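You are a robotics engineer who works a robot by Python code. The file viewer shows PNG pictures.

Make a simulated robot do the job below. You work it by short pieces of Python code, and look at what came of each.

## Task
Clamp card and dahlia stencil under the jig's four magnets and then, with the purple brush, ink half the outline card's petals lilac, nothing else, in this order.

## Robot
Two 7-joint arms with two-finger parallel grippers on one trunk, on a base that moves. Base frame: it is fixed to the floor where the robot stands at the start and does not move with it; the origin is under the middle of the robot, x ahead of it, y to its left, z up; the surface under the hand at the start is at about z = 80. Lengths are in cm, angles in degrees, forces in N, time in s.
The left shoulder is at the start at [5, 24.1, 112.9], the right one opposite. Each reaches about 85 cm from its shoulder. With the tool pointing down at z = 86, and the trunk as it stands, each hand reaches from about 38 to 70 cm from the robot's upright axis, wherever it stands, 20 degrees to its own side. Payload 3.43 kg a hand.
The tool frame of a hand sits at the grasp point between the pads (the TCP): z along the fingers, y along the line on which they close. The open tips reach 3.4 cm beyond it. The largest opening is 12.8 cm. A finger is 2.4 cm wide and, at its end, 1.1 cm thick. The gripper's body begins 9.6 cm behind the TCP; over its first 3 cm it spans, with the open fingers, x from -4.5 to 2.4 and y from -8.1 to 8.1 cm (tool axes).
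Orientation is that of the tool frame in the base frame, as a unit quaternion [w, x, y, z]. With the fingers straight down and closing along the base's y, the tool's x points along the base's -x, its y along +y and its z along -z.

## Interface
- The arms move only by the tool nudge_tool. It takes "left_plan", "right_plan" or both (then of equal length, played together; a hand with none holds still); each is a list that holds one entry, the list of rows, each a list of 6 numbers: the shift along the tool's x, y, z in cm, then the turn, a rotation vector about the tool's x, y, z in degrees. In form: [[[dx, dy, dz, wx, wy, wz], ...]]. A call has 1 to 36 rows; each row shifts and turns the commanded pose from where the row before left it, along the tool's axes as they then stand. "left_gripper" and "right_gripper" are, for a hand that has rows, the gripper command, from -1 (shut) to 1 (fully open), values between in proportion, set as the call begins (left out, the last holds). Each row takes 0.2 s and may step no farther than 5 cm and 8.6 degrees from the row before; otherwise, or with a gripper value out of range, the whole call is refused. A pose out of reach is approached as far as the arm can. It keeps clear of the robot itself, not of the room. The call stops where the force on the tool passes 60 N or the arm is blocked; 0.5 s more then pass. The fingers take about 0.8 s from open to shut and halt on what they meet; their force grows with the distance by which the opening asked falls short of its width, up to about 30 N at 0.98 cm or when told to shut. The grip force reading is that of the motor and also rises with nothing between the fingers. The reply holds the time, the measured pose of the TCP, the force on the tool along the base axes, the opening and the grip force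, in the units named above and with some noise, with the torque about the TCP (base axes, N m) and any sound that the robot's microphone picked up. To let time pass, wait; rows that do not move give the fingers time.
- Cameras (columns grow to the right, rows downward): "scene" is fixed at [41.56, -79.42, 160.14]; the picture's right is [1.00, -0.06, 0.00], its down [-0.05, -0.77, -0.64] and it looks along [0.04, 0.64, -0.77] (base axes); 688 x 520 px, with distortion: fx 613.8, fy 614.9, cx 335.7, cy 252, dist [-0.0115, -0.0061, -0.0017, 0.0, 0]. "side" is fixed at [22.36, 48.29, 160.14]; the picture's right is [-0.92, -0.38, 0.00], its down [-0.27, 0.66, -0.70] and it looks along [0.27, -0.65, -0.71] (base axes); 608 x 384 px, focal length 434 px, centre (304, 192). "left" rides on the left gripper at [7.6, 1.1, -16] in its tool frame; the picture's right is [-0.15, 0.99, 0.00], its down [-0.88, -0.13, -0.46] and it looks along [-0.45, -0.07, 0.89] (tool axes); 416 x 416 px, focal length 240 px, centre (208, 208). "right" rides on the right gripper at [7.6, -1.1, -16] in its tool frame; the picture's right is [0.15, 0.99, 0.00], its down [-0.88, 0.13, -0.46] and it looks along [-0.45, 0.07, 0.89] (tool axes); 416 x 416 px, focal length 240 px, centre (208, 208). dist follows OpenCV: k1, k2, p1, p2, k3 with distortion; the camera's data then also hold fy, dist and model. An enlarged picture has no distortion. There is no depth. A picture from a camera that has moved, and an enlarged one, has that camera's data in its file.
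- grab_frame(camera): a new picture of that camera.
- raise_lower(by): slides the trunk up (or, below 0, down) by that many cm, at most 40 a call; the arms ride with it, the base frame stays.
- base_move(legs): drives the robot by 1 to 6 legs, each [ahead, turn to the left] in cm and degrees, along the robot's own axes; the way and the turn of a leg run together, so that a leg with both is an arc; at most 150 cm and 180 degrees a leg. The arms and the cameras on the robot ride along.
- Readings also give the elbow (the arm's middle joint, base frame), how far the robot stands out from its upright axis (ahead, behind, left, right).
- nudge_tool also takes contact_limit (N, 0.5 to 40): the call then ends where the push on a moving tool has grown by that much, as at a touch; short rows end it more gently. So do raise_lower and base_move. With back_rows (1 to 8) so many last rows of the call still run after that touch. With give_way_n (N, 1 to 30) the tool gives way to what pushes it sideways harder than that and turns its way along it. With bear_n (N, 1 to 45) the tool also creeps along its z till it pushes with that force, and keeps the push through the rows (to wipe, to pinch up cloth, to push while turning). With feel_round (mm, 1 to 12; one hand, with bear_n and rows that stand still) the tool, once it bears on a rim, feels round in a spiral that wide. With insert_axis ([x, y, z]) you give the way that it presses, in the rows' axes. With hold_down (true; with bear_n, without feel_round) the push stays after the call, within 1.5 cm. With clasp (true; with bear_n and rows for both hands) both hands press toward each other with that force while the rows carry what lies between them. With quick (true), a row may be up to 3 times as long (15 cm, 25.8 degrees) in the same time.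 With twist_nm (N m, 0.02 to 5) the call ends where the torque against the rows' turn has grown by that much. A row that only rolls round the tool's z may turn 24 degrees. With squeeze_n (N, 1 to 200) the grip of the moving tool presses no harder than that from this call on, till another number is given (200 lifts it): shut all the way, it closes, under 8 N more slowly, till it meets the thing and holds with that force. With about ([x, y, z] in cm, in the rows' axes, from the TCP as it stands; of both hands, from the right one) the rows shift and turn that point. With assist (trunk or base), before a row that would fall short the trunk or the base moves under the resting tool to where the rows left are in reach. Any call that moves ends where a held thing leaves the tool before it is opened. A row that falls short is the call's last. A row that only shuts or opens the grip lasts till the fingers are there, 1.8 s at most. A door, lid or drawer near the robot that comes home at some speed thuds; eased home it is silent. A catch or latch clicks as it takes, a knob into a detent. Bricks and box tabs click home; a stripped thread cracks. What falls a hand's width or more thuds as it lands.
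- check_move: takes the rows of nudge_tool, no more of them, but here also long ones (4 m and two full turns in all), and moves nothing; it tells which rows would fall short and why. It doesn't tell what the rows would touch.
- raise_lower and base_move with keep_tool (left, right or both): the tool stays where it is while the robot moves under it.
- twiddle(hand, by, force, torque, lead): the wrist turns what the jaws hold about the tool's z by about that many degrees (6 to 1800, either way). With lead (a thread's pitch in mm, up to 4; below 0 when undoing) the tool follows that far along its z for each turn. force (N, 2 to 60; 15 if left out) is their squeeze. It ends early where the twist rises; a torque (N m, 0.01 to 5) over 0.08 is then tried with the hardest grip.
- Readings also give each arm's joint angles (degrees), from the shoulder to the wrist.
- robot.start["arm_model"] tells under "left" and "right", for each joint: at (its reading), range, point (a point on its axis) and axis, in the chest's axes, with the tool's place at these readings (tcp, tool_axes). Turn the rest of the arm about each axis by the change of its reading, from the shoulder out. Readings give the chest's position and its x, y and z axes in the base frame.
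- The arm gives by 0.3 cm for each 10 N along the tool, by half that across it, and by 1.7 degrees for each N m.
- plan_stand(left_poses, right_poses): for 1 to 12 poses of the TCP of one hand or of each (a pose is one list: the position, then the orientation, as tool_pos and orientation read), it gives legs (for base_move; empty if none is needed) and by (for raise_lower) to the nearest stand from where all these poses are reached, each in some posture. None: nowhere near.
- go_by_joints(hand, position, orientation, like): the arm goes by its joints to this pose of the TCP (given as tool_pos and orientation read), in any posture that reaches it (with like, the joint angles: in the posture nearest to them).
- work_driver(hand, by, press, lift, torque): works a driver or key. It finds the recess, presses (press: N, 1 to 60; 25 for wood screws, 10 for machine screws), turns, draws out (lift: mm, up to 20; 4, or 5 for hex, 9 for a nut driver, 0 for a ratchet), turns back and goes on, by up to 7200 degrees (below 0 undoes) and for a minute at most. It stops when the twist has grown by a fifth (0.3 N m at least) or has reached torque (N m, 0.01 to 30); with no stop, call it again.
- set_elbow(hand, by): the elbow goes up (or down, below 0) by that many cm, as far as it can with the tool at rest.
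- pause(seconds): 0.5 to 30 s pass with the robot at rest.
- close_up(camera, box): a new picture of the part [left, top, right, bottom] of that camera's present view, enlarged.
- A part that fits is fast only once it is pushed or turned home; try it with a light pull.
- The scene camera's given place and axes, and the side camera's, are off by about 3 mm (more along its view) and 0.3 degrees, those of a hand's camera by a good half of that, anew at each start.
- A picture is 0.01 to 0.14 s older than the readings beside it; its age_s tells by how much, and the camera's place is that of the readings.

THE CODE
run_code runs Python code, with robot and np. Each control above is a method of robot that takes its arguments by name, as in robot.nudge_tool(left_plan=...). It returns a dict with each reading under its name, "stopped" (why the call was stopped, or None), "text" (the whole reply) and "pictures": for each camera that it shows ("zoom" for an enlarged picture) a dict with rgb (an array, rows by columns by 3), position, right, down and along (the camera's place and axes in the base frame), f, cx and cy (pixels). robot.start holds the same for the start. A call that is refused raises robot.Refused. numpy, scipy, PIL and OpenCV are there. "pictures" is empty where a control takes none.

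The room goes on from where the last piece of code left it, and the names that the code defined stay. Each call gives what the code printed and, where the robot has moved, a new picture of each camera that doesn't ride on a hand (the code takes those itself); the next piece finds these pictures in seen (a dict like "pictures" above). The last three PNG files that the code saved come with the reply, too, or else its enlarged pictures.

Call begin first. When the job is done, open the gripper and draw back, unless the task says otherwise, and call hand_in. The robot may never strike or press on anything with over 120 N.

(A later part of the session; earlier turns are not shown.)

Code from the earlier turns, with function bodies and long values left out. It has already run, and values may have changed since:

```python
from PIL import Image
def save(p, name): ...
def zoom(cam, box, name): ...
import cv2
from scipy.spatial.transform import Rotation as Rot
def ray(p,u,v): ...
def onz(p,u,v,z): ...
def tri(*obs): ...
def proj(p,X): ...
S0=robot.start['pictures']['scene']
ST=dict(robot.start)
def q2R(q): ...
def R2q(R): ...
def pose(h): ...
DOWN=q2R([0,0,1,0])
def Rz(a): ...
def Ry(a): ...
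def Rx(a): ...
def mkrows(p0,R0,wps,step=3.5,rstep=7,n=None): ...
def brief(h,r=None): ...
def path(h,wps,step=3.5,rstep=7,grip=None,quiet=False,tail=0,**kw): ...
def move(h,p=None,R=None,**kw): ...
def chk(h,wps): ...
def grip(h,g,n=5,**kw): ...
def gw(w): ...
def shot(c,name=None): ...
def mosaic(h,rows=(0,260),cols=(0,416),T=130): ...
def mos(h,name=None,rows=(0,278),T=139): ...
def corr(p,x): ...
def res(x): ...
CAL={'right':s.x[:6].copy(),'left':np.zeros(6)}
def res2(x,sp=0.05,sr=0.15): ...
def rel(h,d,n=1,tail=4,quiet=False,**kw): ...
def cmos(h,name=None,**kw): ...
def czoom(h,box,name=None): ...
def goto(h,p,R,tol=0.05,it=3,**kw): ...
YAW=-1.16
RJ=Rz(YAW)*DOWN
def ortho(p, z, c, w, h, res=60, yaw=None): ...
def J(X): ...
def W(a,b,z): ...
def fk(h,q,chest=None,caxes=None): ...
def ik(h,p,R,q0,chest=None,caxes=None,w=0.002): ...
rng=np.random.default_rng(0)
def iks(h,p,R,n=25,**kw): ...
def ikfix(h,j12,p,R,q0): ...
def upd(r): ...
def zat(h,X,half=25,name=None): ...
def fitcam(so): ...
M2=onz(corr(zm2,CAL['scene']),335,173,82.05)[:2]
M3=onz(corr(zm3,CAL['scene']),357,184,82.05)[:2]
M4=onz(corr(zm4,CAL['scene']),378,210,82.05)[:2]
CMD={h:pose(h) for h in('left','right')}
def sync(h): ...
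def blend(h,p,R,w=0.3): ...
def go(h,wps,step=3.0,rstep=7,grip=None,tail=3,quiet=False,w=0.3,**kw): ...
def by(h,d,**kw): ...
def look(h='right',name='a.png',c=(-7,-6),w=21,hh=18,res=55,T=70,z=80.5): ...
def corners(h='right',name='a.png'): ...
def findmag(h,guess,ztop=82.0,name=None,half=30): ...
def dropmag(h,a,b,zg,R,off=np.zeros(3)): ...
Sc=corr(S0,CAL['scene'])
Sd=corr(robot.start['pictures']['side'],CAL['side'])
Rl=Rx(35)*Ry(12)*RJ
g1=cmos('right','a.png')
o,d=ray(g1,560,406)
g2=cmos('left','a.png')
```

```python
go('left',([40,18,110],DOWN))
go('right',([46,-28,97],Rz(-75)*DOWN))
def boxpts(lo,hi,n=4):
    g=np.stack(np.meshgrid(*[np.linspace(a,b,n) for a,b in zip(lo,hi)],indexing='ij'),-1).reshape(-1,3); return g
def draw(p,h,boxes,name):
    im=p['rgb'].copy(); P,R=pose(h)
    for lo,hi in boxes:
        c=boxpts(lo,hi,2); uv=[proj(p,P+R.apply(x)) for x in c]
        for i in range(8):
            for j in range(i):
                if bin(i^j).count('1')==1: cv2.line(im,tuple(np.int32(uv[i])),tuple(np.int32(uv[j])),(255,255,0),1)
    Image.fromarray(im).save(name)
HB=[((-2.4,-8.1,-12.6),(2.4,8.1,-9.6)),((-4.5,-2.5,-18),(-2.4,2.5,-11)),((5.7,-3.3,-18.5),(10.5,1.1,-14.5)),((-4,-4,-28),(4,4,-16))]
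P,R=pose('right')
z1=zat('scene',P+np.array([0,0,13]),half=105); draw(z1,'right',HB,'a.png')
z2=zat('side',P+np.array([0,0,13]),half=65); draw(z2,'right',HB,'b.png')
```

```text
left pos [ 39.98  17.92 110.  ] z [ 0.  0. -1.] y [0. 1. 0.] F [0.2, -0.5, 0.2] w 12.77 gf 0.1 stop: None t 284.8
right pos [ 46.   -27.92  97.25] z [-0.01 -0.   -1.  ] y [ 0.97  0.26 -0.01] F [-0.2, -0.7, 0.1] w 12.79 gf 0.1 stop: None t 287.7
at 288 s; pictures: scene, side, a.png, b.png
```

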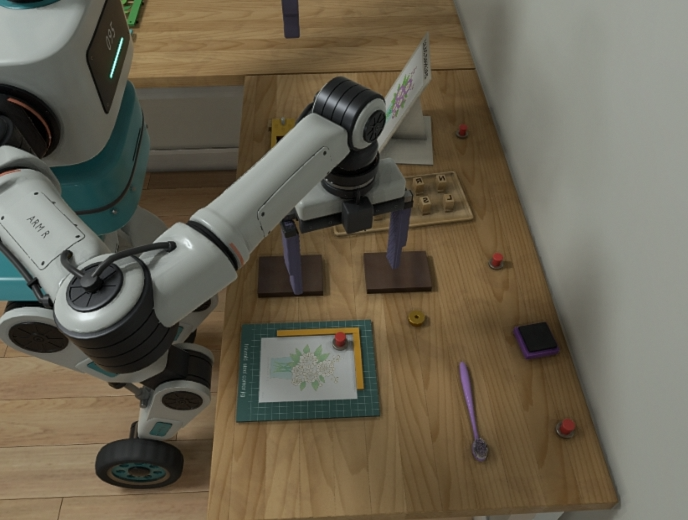

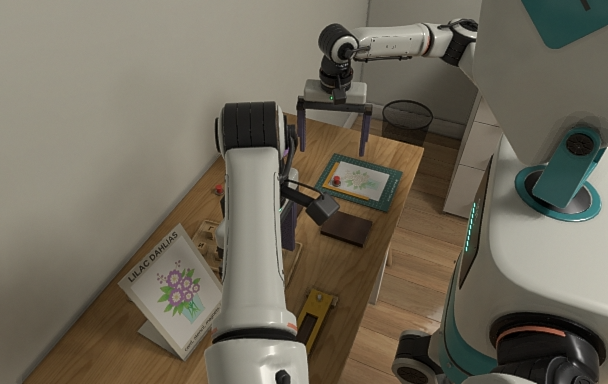

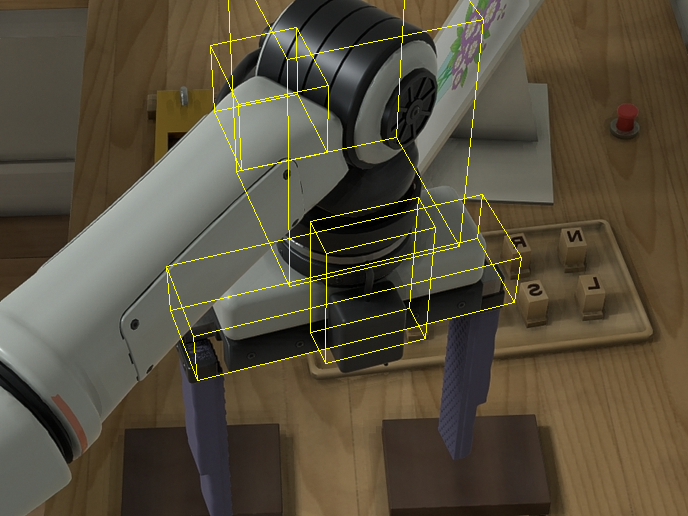

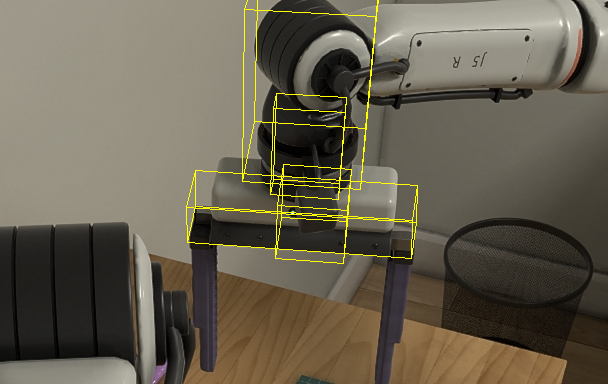

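```python
from scipy.spatial import ConvexHull, cKDTree
sv=np.array([[65.3,23.2,99.4],[63.0,8.4,99.4],[53.8,9.6,80],[55.9,24.6,80],[67.9,23,80],[65.9,8.2,80]])
w=rng.dirichlet(np.ones(6)*0.15,60000); SIGN=cKDTree(w@sv)
def handpts(h):
    s=1 if h=='left' else -1
    return np.vstack([boxpts((-2.4,-6.8,-14.2),(2.4,6.8,-9.6),6),boxpts((-4.6,-2.2,-17),(-2.4,2.2,-11),3),boxpts((5.3,s*1.1-2.6,-19.5),(11,s*1.1+2.6,-14.3),4),boxpts((-3.8,-3.8,-27.5),(3.8,3.8,-14),5),boxpts((-1.2,-3.8,-9.6),(1.2,3.8,3.4),4)])
def wallx(y): return 78.75+(y+56.78)*0.01738
def clear(h,P,R):
    X=R.apply(handpts(h))+P
    return SIGN.query(X)[0].min(), (wallx(X[:,1])-X[:,0]).min()
def magpose(M,az,tilt,zt=81.0,flip=False):
    R=Rz(az)*Ry(-tilt)*(Rz(180)*DOWN if flip else DOWN)
    tip=np.r_[M,zt]+Rz(az).apply([0.01*tilt*0.8,0,0])
    return tip-3.4*R.apply([0,0,1]),R
for h,az,tilt in [('left',-90,0),('left',-70,15),('left',-75,30),('left',-70,40),('left',90,0),('left',75,30),('left',75,40),('left',80,20),('left',65,40),('left',60,45),('left',-60,45),('right',75,40),('right',65,40),('right',60,45)]:
    P,R=magpose(M2,az,tilt)
    out=[]
    for bx in (9,12):
        q0=np.array([100,20,-100,50,-80,80,-100.]) if h=='left' else np.array([90,10,-90,50,-90,80,-140.])
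        q,e,mg=ik(h,P,R,q0,chest=[bx,0,113],caxes=Rot.identity()); out.append((round(e,1),round(mg)))
    print(h,az,tilt,np.array(clear(h,P,R)),out,np.round(q))
```

```text
left -90 0 [0.73 0.18] [(np.float64(10.4), 0), (np.float64(9.6), 0)] [ 116.   15. -147.   95. -102.   35. -172.]
left -70 15 [0.04 1.  ] [(np.float64(7.6), 0), (np.float64(6.8), 0)] [ 115.   24. -144.   93.  -90.   29. -172.]
left -75 30 [0.02 1.63] [(np.float64(7.9), 0), (np.float64(7.2), 0)] [ 113.   33. -147.   96. -101.   11. -172.]
left -70 40 [0.08 2.89] [(np.float64(2.5), 0), (np.float64(6.1), 0)] [ 110.   37. -147.   96. -101.    1. -172.]
left 90 0 [0.73 0.18] [(np.float64(0.0), 31), (np.float64(0.0), 36)] [  92.   17. -106.   51.  -79.   79.  -57.]
left 75 30 [0.03 1.43] [(np.float64(0.0), 17), (np.float64(0.0), 24)] [  92.    1. -117.   50.  -96.   88.  -55.]
left 75 40 [0.04 1.92] [(np.float64(0.0), 9), (np.float64(0.0), 17)] [  90.   -6. -121.   44. -101.   92.  -53.]
left 80 20 [0.68 0.62] [(np.float64(0.0), 20), (np.float64(0.0), 28)] [  92.    5. -113.   49.  -90.   86.  -57.]
left 65 40 [0.09 3.04] [(np.float64(0.0), 19), (np.float64(0.0), 23)] [  93.    0. -120.   59. -105.   88.  -53.]
left 60 45 [0.05 3.11] [(np.float64(0.0), 20), (np.float64(0.0), 23)] [  92.    0. -122.   64. -111.   89.  -51.]
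left -60 45 [0.04 3.14] [(np.float64(0.8), 0), (np.float64(1.0), 0)] [ 106.   37. -147.   81. -164.  -24. -102.]
right 75 40 [0.04 1.92] [(np.float64(5.4), 0), (np.float64(4.3), 0)] [  93.   -0. -120.   68.  -90.   20. -172.]
right 65 40 [0.09 3.04] [(np.float64(3.1), 0), (np.float64(2.0), 0)] [  89.   -0. -113.   64.  -90.   28. -172.]
right 60 45 [0.05 3.11] [(np.float64(1.6), 0), (np.float64(0.5), 0)] [  87.    2. -112.   64.  -90.   24. -172.]
at 288 s; pictures: none, as the robot has not moved
```

```python
print('stamp top',tri((g2,567,208),(Sc,354,208)),tri((g2,553,547),(Sc,441,178)))
cand=[]
for flip in (False,True):
  for az in list(range(-120,-29,10))+list(range(30,121,10)):
    for tilt in range(0,66,5):
        P,R=magpose(M2,az,tilt,flip=flip,zt=81.0+0.005*tilt)
        a,b=clear('left',P,R); zmin=(R.apply(handpts('left')[:-64])+P)[:,2].min()
        cand.append((min(a,b+0.5,zmin-84),flip,az,tilt,a,b,zmin))
cand.sort(key=lambda c:-c[0])
for c in cand[:30]: print(np.round(np.array(c,float),1))
```

```text
stamp top (array([49.08, -5.17, 82.97]), [0.14, 0.14]) (array([65.64,  1.33, 82.99]), [0.03, 0.03])
[  0.9   1.  -90.   55.    2.    0.4  85.8]
[  0.9   1.  -90.   50.    1.6   0.4  87. ]
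[ 0.8  0.  80.  15.   0.8  0.4 93. ]
[ 0.8  1.  80.  15.   0.8  0.4 93. ]
[  0.8   1.  -80.   55.    0.8   2.   85.8]
[ 0.8  0.  80.  10.   0.9  0.3 93.4]
[ 0.8  1.  80.  10.   0.9  0.3 93.4]
[  0.7   0.  -90.   45.    0.7   0.3  86. ]
[  0.7   1.  -90.   45.    0.7   0.3  88.2]
[ 0.7  0.  80.  20.   0.7  0.6 92.5]
[ 0.7  1.  80.  20.   0.7  0.6 92.5]
[  0.7   0.  -90.    0.    0.7   0.2  94. ]
[ 0.7  0.  90.   0.   0.7  0.2 94. ]
[  0.7   1.  -90.    0.    0.7   0.2  94. ]
[ 0.7  1.  90.   0.   0.7  0.2 94. ]
[  0.7   0.  -50.    0.    0.7   0.3  94. ]
[ 0.7  0.  80.  25.   0.7  0.8 91.9]
[ 0.7  1.  80.  25.   0.7  0.8 91.9]
[ 0.7  0.  90.   5.   0.9  0.2 93.8]
[ 0.7  1.  90.   5.   0.9  0.2 93.8]
[ 0.6  0.  90.  10.   1.2  0.1 93.4]
[ 0.6  1.  90.  10.   1.2  0.1 93.4]
[ 0.6  0.  90.  15.   1.3  0.1 93. ]
[ 0.6  1.  90.  15.   1.3  0.1 93. ]
[ 0.6  0.  80.   5.   0.9  0.1 93.8]
[ 0.6  1.  80.   5.   0.9  0.1 93.8]
[ 0.6  0.  90.  20.   1.4  0.1 92.5]
[ 0.6  1.  90.  20.   1.4  0.1 92.5]
[  0.6   0.  -90.    5.    0.6   0.2  93.8]
[  0.6   1.  -90.    5.    0.6   0.2  93.8]
at 288 s; pictures: none, as the robot has not moved
```

```python
go('right',([46,-28,97],Rz(0)*DOWN))
P,R=pose('right')
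HB2=[((5.3,-3.7,-19.5),(11,1.5,-14.3))]
z1=zat('scene',P+np.array([-6,0,16]),half=55); draw(z1,'right',HB2,'a.png')
z2=zat('side',P+np.array([-6,0,16]),half=35); draw(z2,'right',HB2,'b.png')
z3=czoom('side',[300,60,420,136],'c.png')
```

```text
right pos [ 45.93 -27.93  97.02] z [ 0.  0. -1.] y [0. 1. 0.] F [-0.2, 0.5, 0.2] w 12.79 gf 0.0 stop: None t 290.6
at 291 s; pictures: scene, side, a.png, b.png, c.png
```

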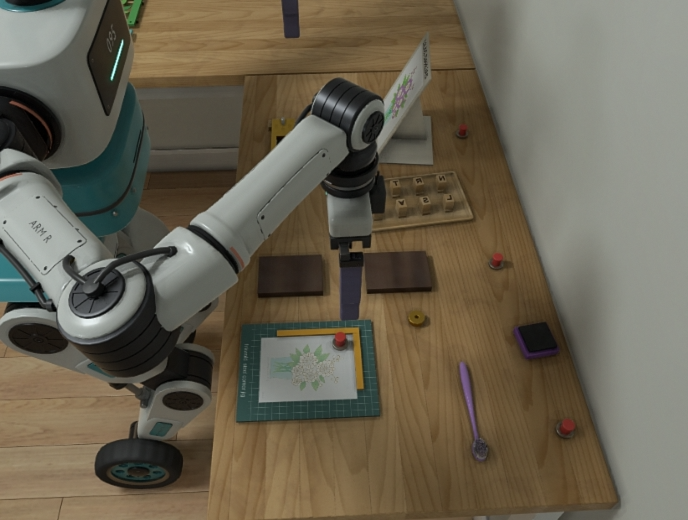

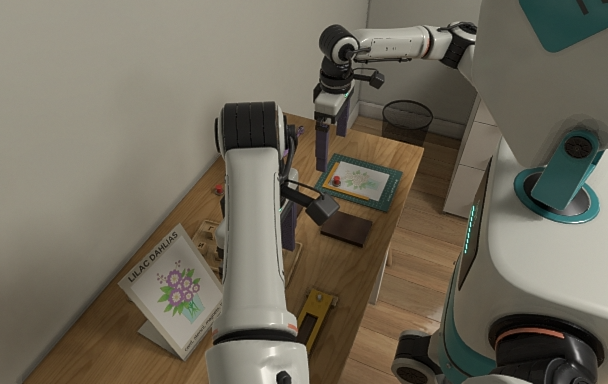

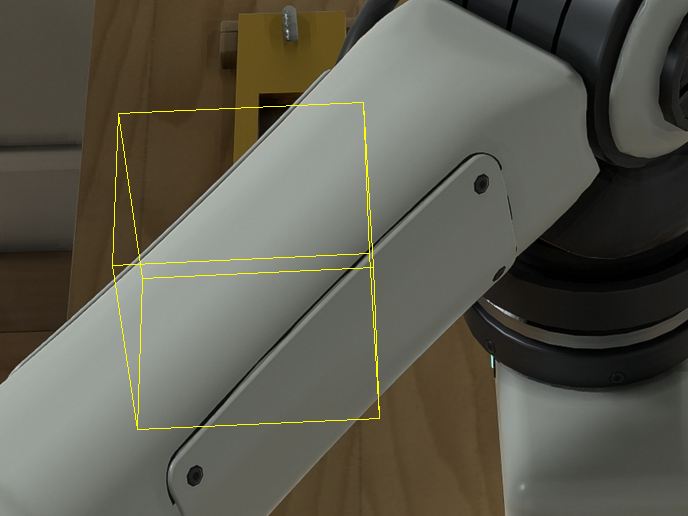

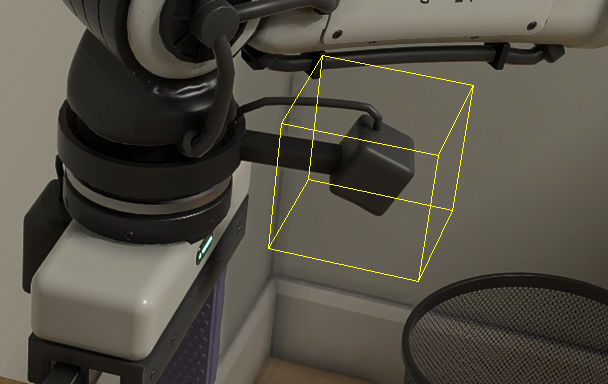

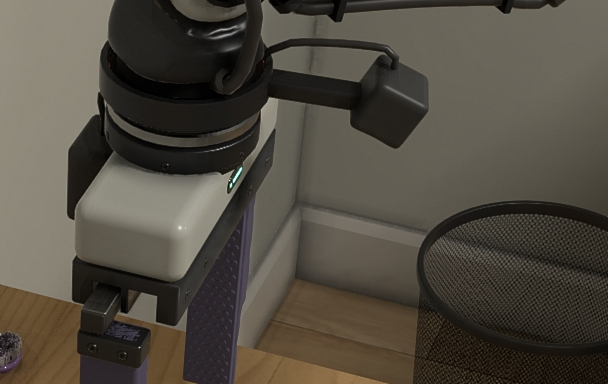

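```python
print('corner floor',onz(z3,297,278,0),'along',onz(z3,255,348,0),'other wall',onz(z3,415,296,0))
for yy in (-135,-140,-145,-150):
    o,d=ray(z3,305,110); print(yy,o+d*(yy-o[1])/d[1])
zw=czoom('scene',[420,0,540,90],'a.png')
zw2=czoom('scene',[560,430,680,520],'b.png')
def handpts(h):
    s=1 if h=='left' else -1
    return np.vstack([boxpts((-2.4,-6.7,-14.2),(2.4,6.7,-9.6),6),boxpts((-4.5,-2.0,-16),(-2.4,2.0,-11),3),boxpts((6.7,s*1.1-1.4,-18.7),(9.9,s*1.1+1.4,-15.3),4),boxpts((3,-1,-18.5),(7,1.5,-16.5),3),boxpts((-3.5,-3.5,-27.5),(3.5,3.5,-14),5),boxpts((-1.2,-3.8,-9.6),(1.2,3.8,3.4),4)])
cand=[]
for az in range(-90,91,10):
    for tilt in range(-9,13,3):
        P,R=magpose(M2,az,tilt,zt=81.0)
        a,b=clear('left',P,R); cand.append((min(a,b+1),az,tilt,a,b))
cand.sort(key=lambda c:-c[0])
for c in cand[:14]: print(np.round(np.array(c,float),1))
```

```text
corner floor [  75.06 -174.45    0.  ] along [  75.52 -158.84    0.  ] other wall [  60.49 -176.36    0.  ]
-135 [  66.78 -135.     47.66]
-140 [  67.99 -140.     44.59]
-145 [  69.21 -145.     41.51]
-150 [  70.42 -150.     38.43]
[  1.4 -50.    0.    1.4   0.4]
[ 1.3  0.  -6.   1.3  0.3]
[ 1.2 90.  12.   1.3  0.2]
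[  1.2 -90.   -9.    1.2   0.2]
[ 1.2 90.   9.   1.2  0.2]
[  1.1 -40.   -3.    1.1   0.2]
[ 1.1 40.  -3.   1.2  0.1]
[  1.1 -50.    3.    1.1   0.8]
[ 1.1 80.   3.   1.1  0.1]
[  1.  -90.   -6.    1.    0.2]
[ 1.  90.   6.   1.   0.2]
[  1.  -60.    0.    1.1   0. ]
[ 1.  80.   0.   1.1  0. ]
[ 1.  80.   9.   1.   0.3]
at 291 s; pictures: a.png, b.png
```

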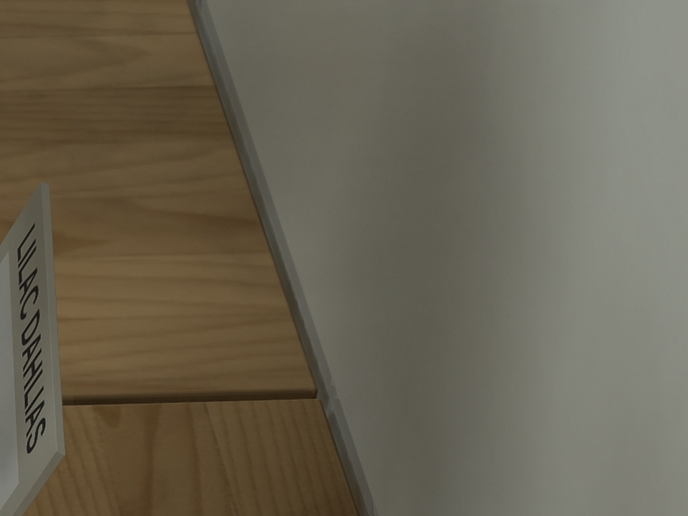

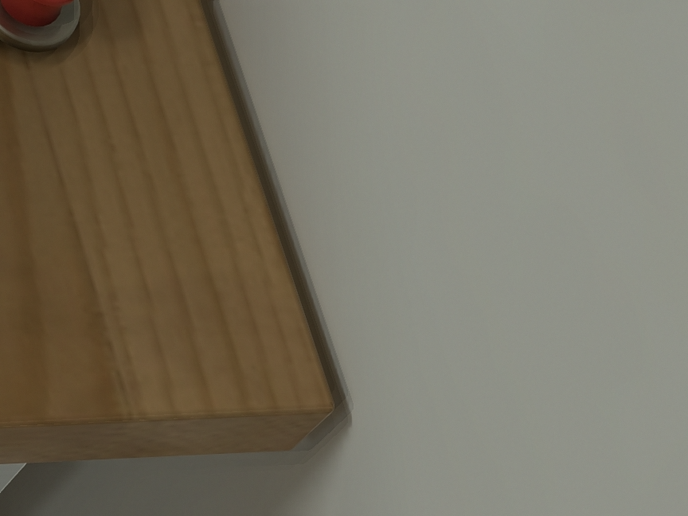

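```python
zs1=czoom('scene',[330,25,520,175],'a.png')
zs2=czoom('side',[95,215,245,375],'b.png')
```

```text
at 291 s; pictures: a.png, b.png
```

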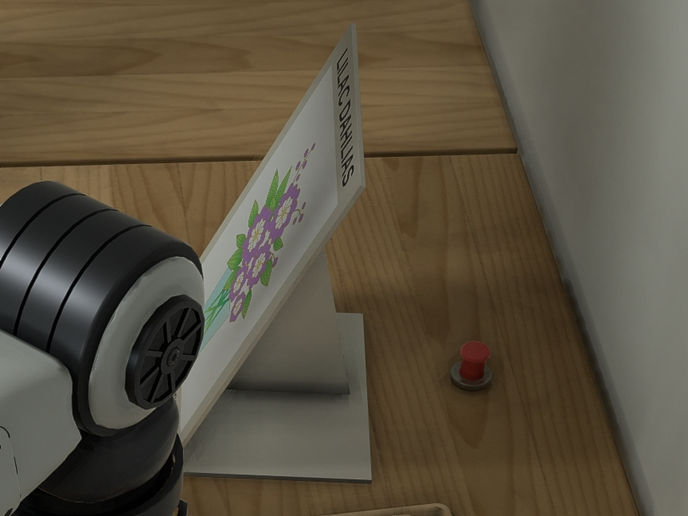

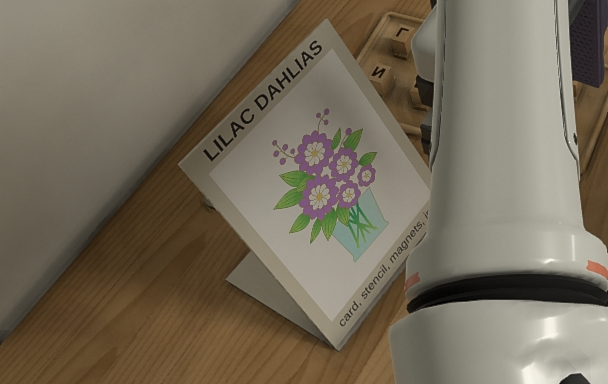

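```python
print(onz(zs1,349,392,80.2), tri((zs1,352,24),(zs2,178,163)),tri((zs1,363,188),(zs2,329,19)))
def samp(v,n=20000): return rng.dirichlet(np.ones(len(v))*0.4,n)@np.array(v,float)
SIGN=cKDTree(np.vstack([samp([[65.4,23.4,99.4],[63.2,8.3,99.4],[53.9,9.4,80],[56.0,24.6,80]]),samp([[55,16.8,80],[65.8,15.3,80],[63.5,15.7,97]]),samp([[53.8,9.6,80.3],[55.9,24.6,80.3],[67.9,23,80.3],[65.9,8.2,80.3]])]))
cand=[]
for flip in (False,True):
  for az in list(range(-90,-39,5))+list(range(40,91,5)):
    for tilt in range(15,56,5):
        P,R=magpose(M2,az,tilt,flip=flip,zt=81.0+0.005*tilt)
        a,b=clear('left',P,R); cand.append((min(a,b+0.3),flip,az,tilt,a,b))
cand.sort(key=lambda c:-c[0])
seen_=set()
for c in cand:
    k=(c[1],c[3],c[2]>0)
    if k in seen_: continue
    seen_.add(k); 
    if c[0]>1.4:
        P,R=magpose(M2,c[2],c[3],flip=c[1],zt=81.0+0.005*c[3])
        best=max([(-round(e,1),round(mg),tuple(np.round(q))) for q,e,mg in [ik('left',P,R,np.array([100,20,-105,55,-85,80,j7],float),chest=[10,0,113],caxes=Rot.identity()) for j7 in(-120,-50,40,130)]])
        print(np.round(np.array(c,float),1),best[:2],np.array(best[2]))
```

```text
[65.65 15.72 80.2 ] (array([64.99, 23.22, 99.37]), [0.15, 0.15]) (array([62.98,  8.3 , 99.26]), [0.02, 0.02])
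[  2.3   0.  -75.   55.    2.3   3. ] (np.float64(-0.0), 50) [ 72.  40. -88.  52. -37.  58.  92.]
[  2.3   1.  -75.   55.    2.3   3. ] (np.float64(-0.0), 51) [ 61.  38. -64.  53. -58.  64. -81.]
[  2.2   0.  -80.   50.    2.2   2. ] (np.float64(-0.0), 44) [ 74.  35. -88.  46. -42.  65.  93.]
[  2.2   1.  -80.   50.    2.2   2. ] (np.float64(-0.0), 44) [ 73.  35. -85.  46. -45.  66. -87.]
[ 2.2  0.  70.  55.   2.2  3.1] (np.float64(-0.0), 7) [  82.  -16. -128.   30. -111.   93.  -58.]
[ 2.2  1.  70.  55.   2.2  3.1] (np.float64(-0.0), 8) [  81.  -15. -121.   30. -118.   95.  121.]
[ 2.1  0.  75.  50.   2.1  2.5] (np.float64(-0.0), 3) [  80.  -20. -126.   15. -107.   93.  -64.]
[ 2.1  1.  75.  50.   2.1  2.5] (np.float64(-0.0), 3) [  80.  -20. -126.   15. -107.   93.  115.]
[ 2.1  0.  75.  45.   2.1  2.2] (np.float64(-0.0), 9) [  84.  -14. -123.   26. -104.   92.  -61.]
[ 2.1  1.  75.  45.   2.1  2.2] (np.float64(-0.0), 9) [  84.  -14. -123.   26. -105.   92.  119.]
[ 2.1  0.  75.  40.   2.1  2. ] (np.float64(-0.0), 13) [  87.  -10. -121.   32. -101.   91.  -60.]
[ 2.1  1.  75.  40.   2.1  2. ] (np.float64(-0.0), 13) [  87.  -10. -120.   32. -102.   91.  120.]
[  2.    0.  -80.   45.    2.    1.8] (np.float64(-0.0), 46) [ 78.  35. -91.  48. -46.  64.  98.]
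[  2.    1.  -80.   45.    2.    1.8] (np.float64(-0.0), 46) [ 76.  35. -89.  48. -48.  65. -82.]
[ 1.9  0.  75.  35.   1.9  1.8] (np.float64(-0.0), 17) [  89.   -6. -118.   36.  -99.   89.  -60.]
[ 1.9  1.  75.  35.   1.9  1.8] (np.float64(-0.0), 17) [  89.   -6. -118.   36.  -99.   89.  119.]
[ 1.8  0.  75.  30.   1.8  1.5] (np.float64(-0.0), 20) [  91.   -3. -118.   39.  -94.   87.  -61.]
[ 1.8  1.  75.  30.   1.8  1.5] (np.float64(-0.0), 20) [  90.   -3. -116.   39.  -97.   88.  119.]
[ 1.6  0.  75.  25.   1.7  1.3] (np.float64(-0.0), 23) [  91.    0. -114.   41.  -94.   86.  -63.]
[ 1.6  1.  75.  25.   1.7  1.3] (np.float64(-0.0), 23) [  91.    0. -114.   41.  -94.   86.  117.]
at 291 s; pictures: none, as the robot has not moved
```

```python
go('right',([40,-32,96],RJ))
r=upd(robot.base_move(legs=[[10,0]],contact_limit=10)); print(r['text'])
sync('left'); sync('right')
m=look(T=139,c=(-3,-6))
```

```text
right pos [ 39.96 -32.13  95.96] z [ 0.  0. -1.] y [0.02 1.   0.  ] F [0.4, 0.3, 0.2] w 12.79 gf 0.1 stop: None t 291.9
time_s: 294.4
left_tool_pos: [50.11, 17.9, 109.98]
left_orientation: [0.0, 0.0, 1.0, 0.0]
left_force: [1.0, -0.2, -1.2]
left_ft_torque: [0.02, 0.01, 0.02]
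left_gripper_width: 12.77
left_finger_force: 0.1
left_joint angles: [123.4, 41.9, -93.5, 103.1, -61.2, 102.2, -116.3]
left_elbow: [35.25, 43.38, 126.22]
right_tool_pos: [50.13, -32.03, 96.0]
right_orientation: [0.0, 0.009, 1.0, 0.0]
right_force: [-0.1, 0.2, 0.7]
right_ft_torque: [0.01, 0.03, 0.01]
right_gripper_width: 12.79
right_finger_force: 0.1
right_joint angles: [96.1, 68.3, -84.5, 114.3, -83.3, 99.2, -132.4]
right_elbow: [28.46, -52.32, 114.63]
trunk travel left (down, up): [-30.0, 10.1]
robot x, y, heading: [10.23, -0.2, 0.0]
stands out: [44.8, 28.0, 49.5, 58.6]
chest position: [10.18, 0.02, 112.84]
chest axes: [[1.0, 0.0, -0.0005], [0.0, 1.0, 0.0], [0.0005, 0.0, 1.0]]
at 294 s; pictures: scene, side, a.png
```

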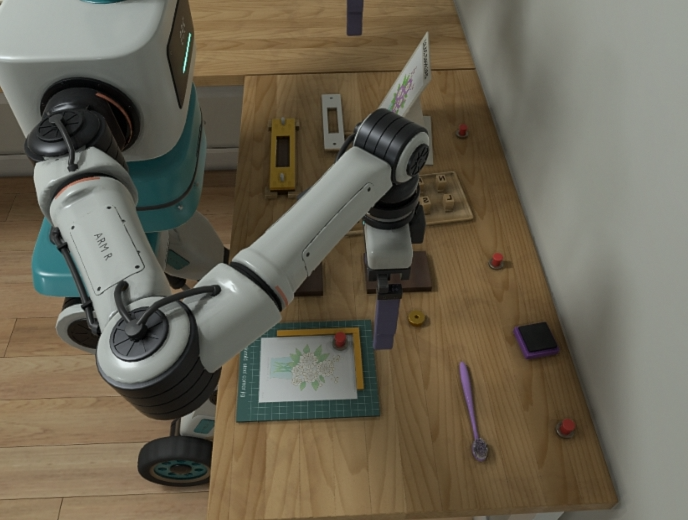

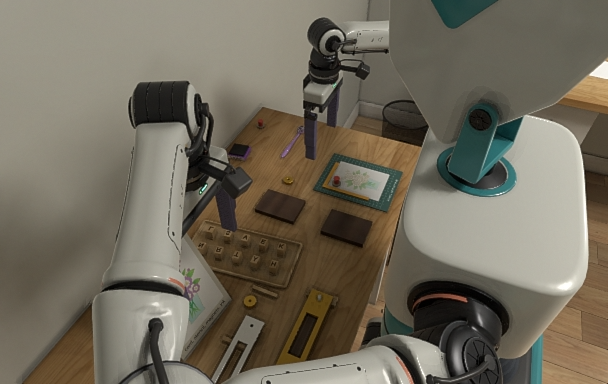

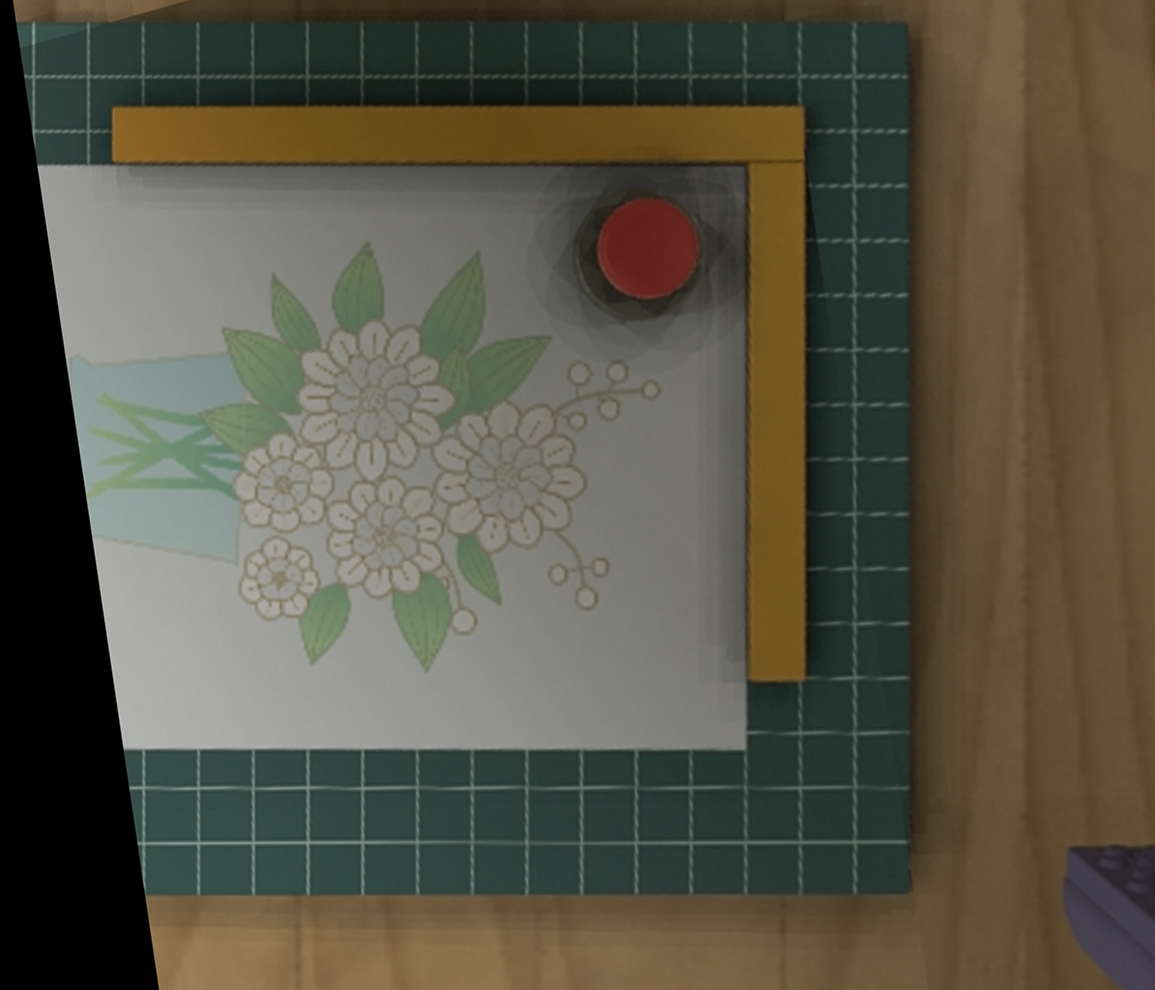

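```python
P3,R3=magpose(M3,0,14,zt=80.95)
print(clear('right',P3,R3))
chk('right',[(P3+[-1,0,4],R3),(P3,R3)])
go('right',[(np.array([60,-22,94.]),R3),(P3+[-1,0,4],R3)],grip=gw(4.5),tail=4)
print(ST['right_joint angles'])
c3=findmag('right',M3,name='a.png'); print(M3)
```

```text
(np.float64(18.786364306684433), np.float64(6.026108142645128))
every row is in reach
right pos [ 70.14 -17.03  88.  ] z [ 0.24 -0.   -0.97] y [ 0.  1. -0.] F [-0.7, -0.6, -0.7] w 4.5 gf 0.0 stop: None t 297.3
[86.9, 29.9, -89.0, 77.6, -103.0, 79.6, -131.0]
magnet at [ 72.28 -16.81] dia 1.63
[ 72.07 -16.93]
at 297 s; pictures: scene, side, a.png
```

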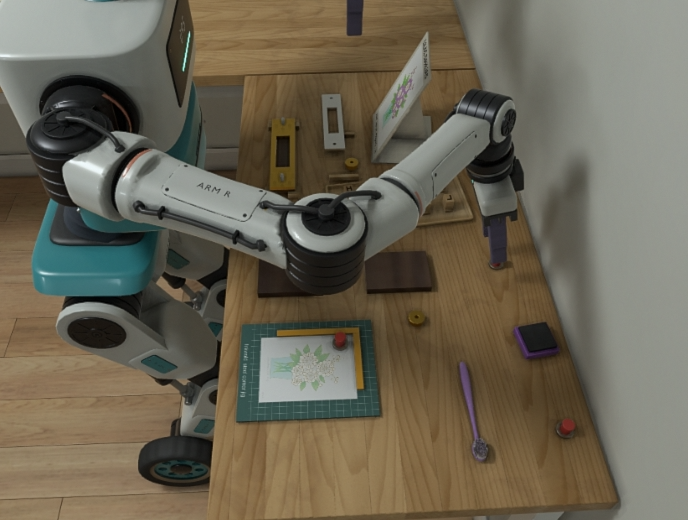

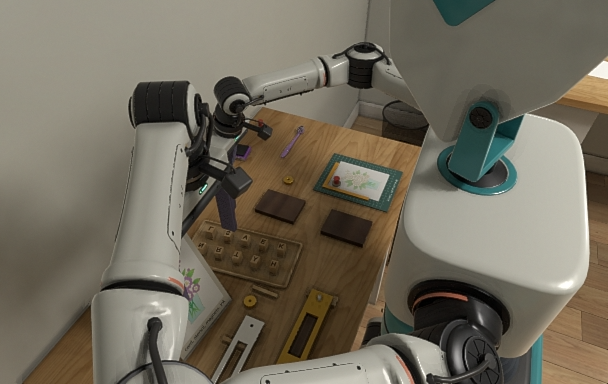

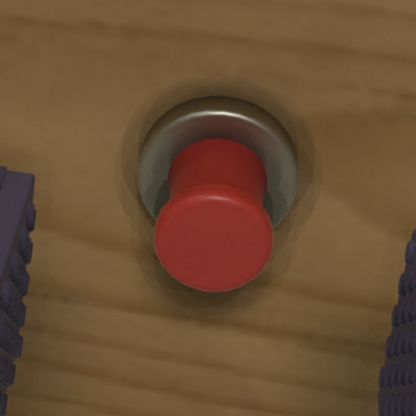

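```python
def pickmag(h,c,az,tilt,zt=80.95,flip=False,fwd=None,up=(0,0,3)):
    P,R=magpose(c,az,tilt,zt=zt,flip=flip)
    if fwd is not None: P=P+Rz(az).apply([fwd-0.008*tilt,0,0])
    r=go(h,(P,R),step=0.6,tail=4,contact_limit=5)
    if r['stopped']: return None
    P,R=CMD[h]
    grip(h,-1,n=7,squeeze_n=12)
    relm=R.inv().apply(np.r_[c,80.0]-P); relm[1]=0
    by(h,up,step=0.7)
    return relm,R
def setmag(h,X,relm,R,gap=0.2,release=True):
    P=X+np.array([0,0,gap])-R.apply(relm)
    go(h,(P+[0,0,3.2],R),step=2.5)
    go(h,(P+[0,0,0.7],R),step=0.6)
    r=go(h,(P,R),step=0.14,tail=4); print(r.get(h+'_mean force'))
    if release:
        grip(h,gw(2.7),n=6); by(h,[0,0,3.2],step=0.6,quiet=True)
rm,Rm=pickmag('right',np.array([72.2,-16.85]),0,14,up=(-1,0,3.5))
czoom('right',[168,130,258,220],'b.png')
print(rm)
chk('right',[(W(-1.8,-8.85,80.7)-R3.apply(rm),R3)])
```

```text
right pos [ 71.45 -16.89  84.31] z [ 0.24 -0.   -0.97] y [ 0.  1. -0.] F [-0.2, -0.1, 0.7] w 4.5 gf 0.0 stop: None t 299.9
right pos [ 71.45 -16.9   84.31] z [ 0.24 -0.   -0.97] y [ 0.  1. -0.] F [-0.4, 0.4, -0.2] w 1.59 gf 11.3 stop: None t 303.3
right pos [ 70.54 -16.76  87.81] z [ 0.24 -0.   -0.97] y [ 0.  1. -0.] F [-0.4, 0.1, 0.3] w 1.59 gf 11.8 stop: None t 305.2
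[0.33 0.   4.32]
every row is in reach
at 305 s; pictures: scene, side, b.png
```

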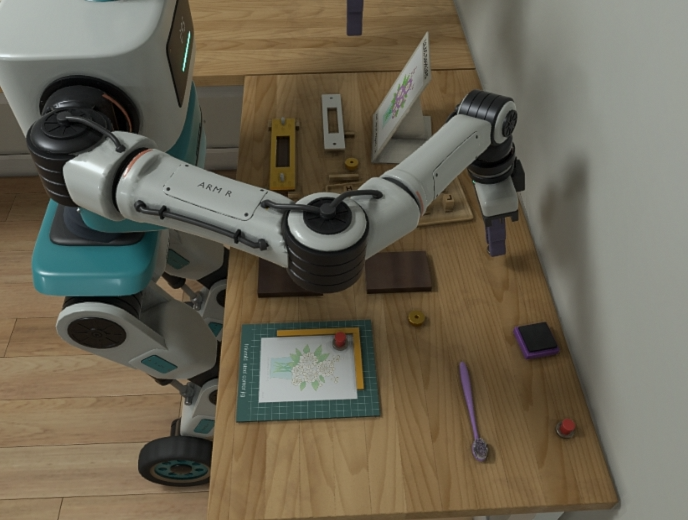

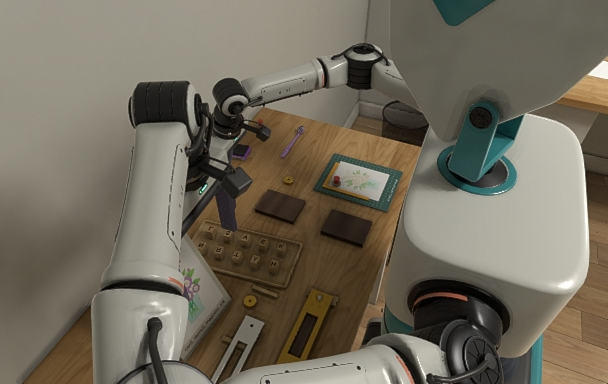

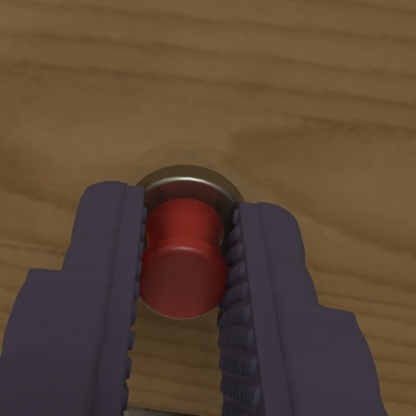

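```python
go('right',([55,-33,88.5],Rm))
setmag('right',W(-1.75,-8.87,80.5),rm,Rm)
print(ST['right_joint angles'])
m=look(T=139)
```

```text
right pos [ 54.99 -33.    88.41] z [ 0.24 -0.   -0.97] y [ 0.  1. -0.] F [-0.1, 0.5, -0.7] w 1.59 gf 11.4 stop: None t 307.5
right pos [ 44.39 -38.2   88.09] z [ 0.24 -0.   -0.97] y [ 0.  1. -0.] F [0.8, 0.1, -0.5] w 1.59 gf 11.4 stop: None t 309.2
right pos [ 44.41 -38.29  85.6 ] z [ 0.24 -0.   -0.97] y [ 0.  1. -0.] F [-0.5, -0.4, -0.5] w 1.59 gf 11.6 stop: None t 310.9
right pos [ 44.57 -38.1   84.93] z [ 0.24 -0.   -0.97] y [ 0.  1. -0.] F [-0.6, -0.3, -0.1] w 1.59 gf 11.6 stop: None t 312.8
[-0.12, -0.35, -0.34]
right pos [ 44.57 -38.11  84.93] z [ 0.24  0.   -0.97] y [-0.01  1.   -0.  ] F [0.4, 0.2, -0.1] w 2.68 gf 0.0 stop: None t 314.4
[80.6, 95.5, -84.9, 133.7, -101.1, 75.4, -140.7]
at 316 s; pictures: scene, side, a.png
```

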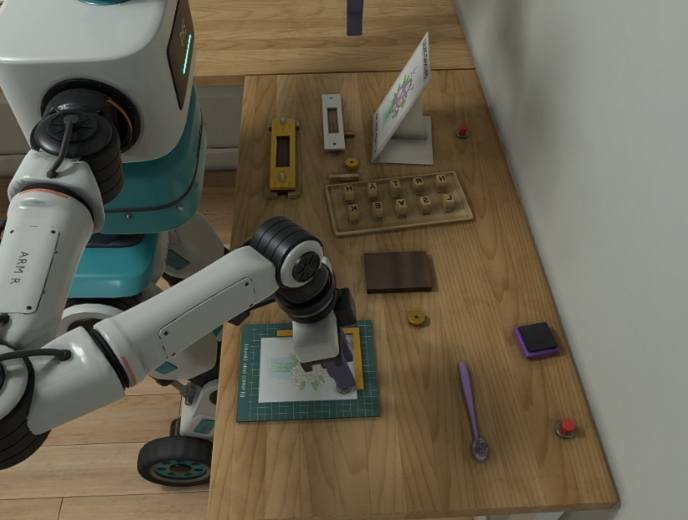

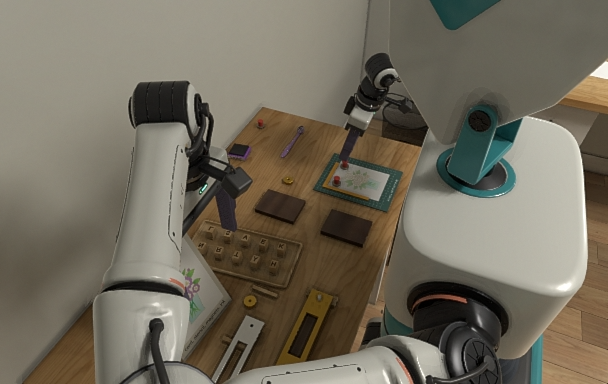

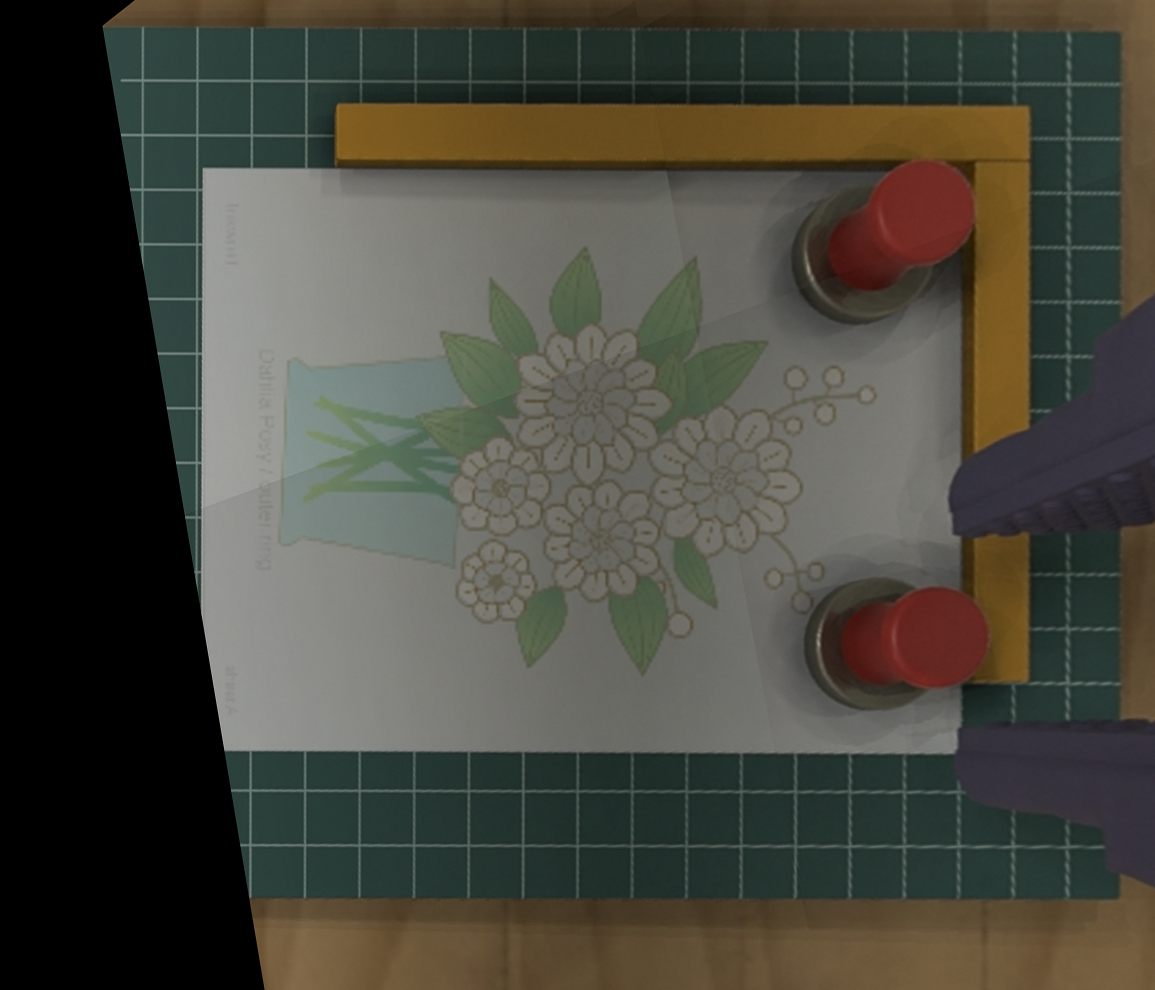

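```python
P4,R4=magpose(M4,-12,26,zt=81.1)
print(clear('right',P4,R4))
chk('right',[(np.array([58,-42,92.]),R4),(P4+[-1.5,0,4],R4),(P4,R4)])
go('right',[(np.array([58,-42,92.]),R4),(P4+[-1.5,0,4],R4)],grip=gw(4.5),tail=4)
print(ST['right_joint angles'])
c4=findmag('right',M4,name='a.png'); print(M4)
```

```text
(np.float64(46.45499374528622), np.float64(2.1828385849208587))
every row is in reach
right pos [ 71.87 -46.27  87.91] z [ 0.43 -0.08 -0.9 ] y [0.2  0.98 0.01] F [0.5, -0.2, -0.1] w 4.44 gf 0.1 stop: None t 319.4
[81.2, 59.6, -84.7, 74.0, -105.6, 63.4, -150.7]
magnet at [ 75.09 -46.56] dia 1.64
[ 74.76 -46.45]
at 319 s; pictures: scene, side, a.png
```

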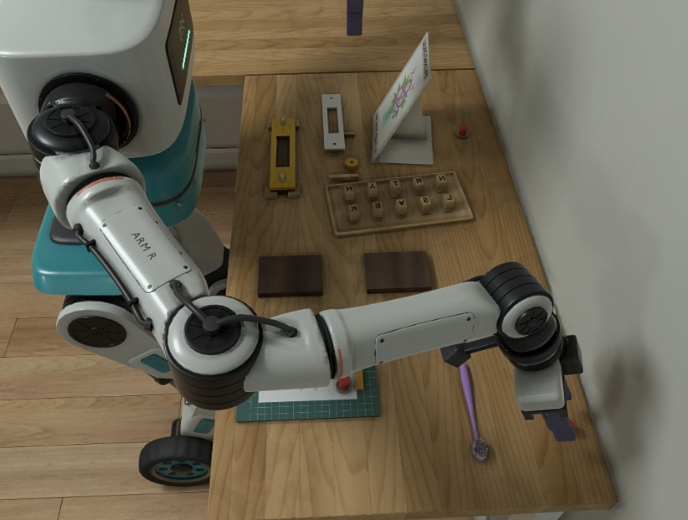

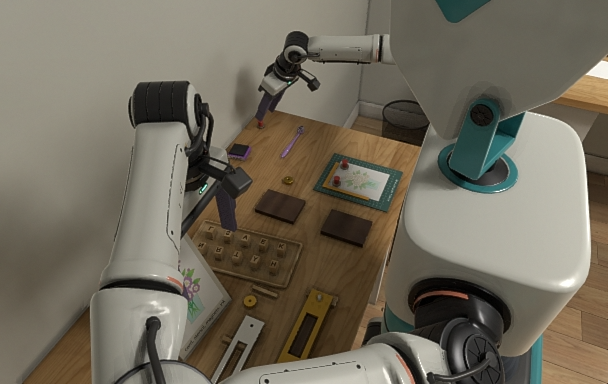

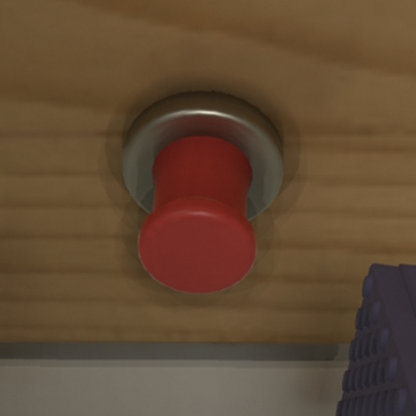

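```python
rm,Rm=pickmag('right',np.array([74.87,-46.5]),-12,26,zt=81.15,up=(-1.5,0,4))
czoom('right',[168,130,258,220],'b.png')
PARK1=np.array([55.5,-44.])
setmag('right',np.r_[PARK1,80.0],rm,Rm,gap=0.08)
```

```text
right pos [ 73.74 -46.15  84.45] z [ 0.43 -0.09 -0.9 ] y [0.2  0.98 0.  ] F [-0.3, 0.6, 0.0] w 4.44 gf 0.1 stop: None t 322.0
right pos [ 73.74 -46.15  84.46] z [ 0.43 -0.09 -0.9 ] y [0.2  0.98 0.  ] F [0.1, 0.0, 0.1] w 1.59 gf 11.3 stop: None t 325.4
right pos [ 72.34 -45.97  88.26] z [ 0.43 -0.09 -0.9 ] y [0.2  0.98 0.  ] F [0.4, 0.5, -0.3] w 1.59 gf 11.6 stop: None t 327.5
right pos [ 54.08 -43.65  87.5 ] z [ 0.43 -0.09 -0.9 ] y [0.2  0.98 0.  ] F [0.8, -0.4, -0.3] w 1.59 gf 11.4 stop: None t 329.8
right pos [ 54.25 -43.83  85.12] z [ 0.43 -0.09 -0.9 ] y [0.2  0.98 0.  ] F [-0.5, 1.3, 0.1] w 1.59 gf 10.6 stop: None t 331.5
right pos [ 54.23 -43.68  84.36] z [ 0.43 -0.09 -0.9 ] y [0.21 0.98 0.  ] F [0.3, -0.1, 0.7] w 1.59 gf 11.5 stop: None t 333.6
[0.1, 0.18, -0.33]
right pos [ 54.24 -43.68  84.36] z [ 0.43 -0.09 -0.9 ] y [0.21 0.98 0.  ] F [0.3, -0.3, 0.2] w 2.68 gf 0.0 stop: None t 335.4
at 337 s; pictures: scene, side, b.png
```

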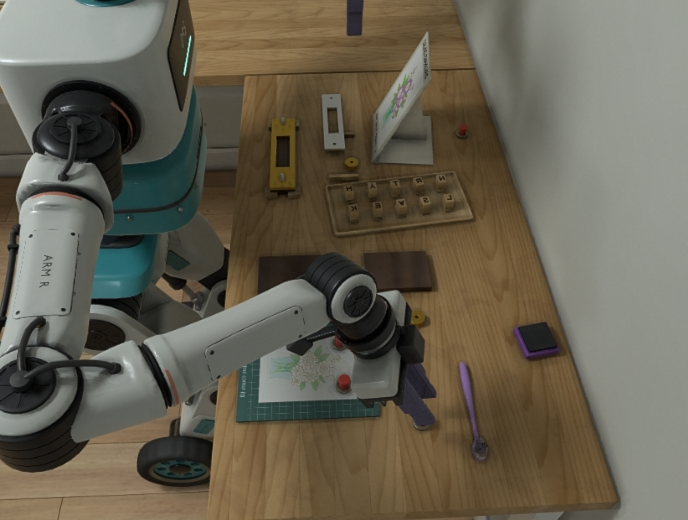

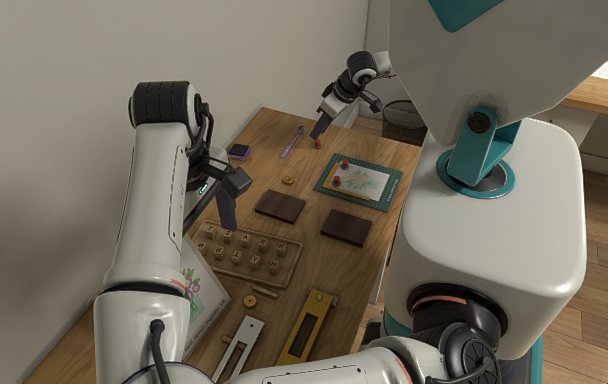

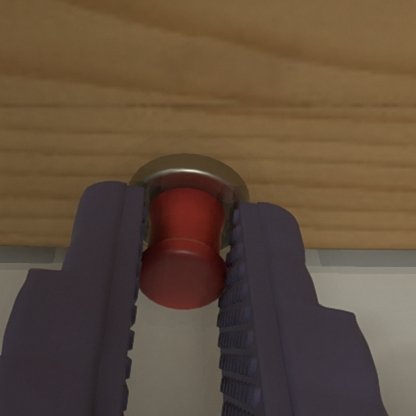

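```python
go('right',(np.r_[PARK1,88],RJ),grip=gw(4.5),tail=4)
c=findmag('right',PARK1,ztop=82.1)
for b in (-8.85,-1.8):
    chk('right',[(W(-12.05,b,89),RJ),(W(-12.05,b,84.9),RJ)])
    q,e,mg=ik('right',W(-12.05,b,84.9),RJ,np.array([80,90,-85,130,-95,85,-130.]));print(np.round(q),e)
rm,Rm=pickmag('right',c,YAW,0,zt=80.85,up=(0,0,4.5))
```

```text
right pos [ 55.44 -44.05  88.13] z [ 0.  0. -1.] y [0.02 1.   0.  ] F [0.2, -0.1, 0.7] w 4.47 gf 0.0 stop: None t 339.2
magnet at [ 55.59 -43.86] dia 1.63
every row is in reach
[  77.  103.  -89.  140.  -97.   81. -140.] 0.0004839001392119594
right hand would fall short: row 1, 2 (row 1: joint 4 at its end (1 is at the shoulder); short by 1.4 cm and 0.0 degrees; the last pose is in reach with the trunk moved by 5.0 cm; with assist the robot looks for a place from which the rows are in reach)
[  76.   88.  -87.  144.  -97.   84. -123.] 0.7702848814358715
right pos [ 55.46 -43.94  84.32] z [ 0.  0. -1.] y [0.02 1.   0.  ] F [-0.4, 1.1, -0.7] w 4.47 gf 0.1 stop: None t 341.8
right pos [ 55.46 -43.94  84.33] z [ 0.  0. -1.] y [0.02 1.   0.  ] F [0.1, 0.0, 0.0] w 1.58 gf 11.2 stop: None t 345.1
right pos [ 55.71 -43.94  88.63] z [ 0.  0. -1.] y [0.02 1.   0.  ] F [0.0, -0.6, 0.1] w 1.58 gf 10.8 stop: None t 347.2
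at 347 s; pictures: scene, side, 767_zoom.png
```

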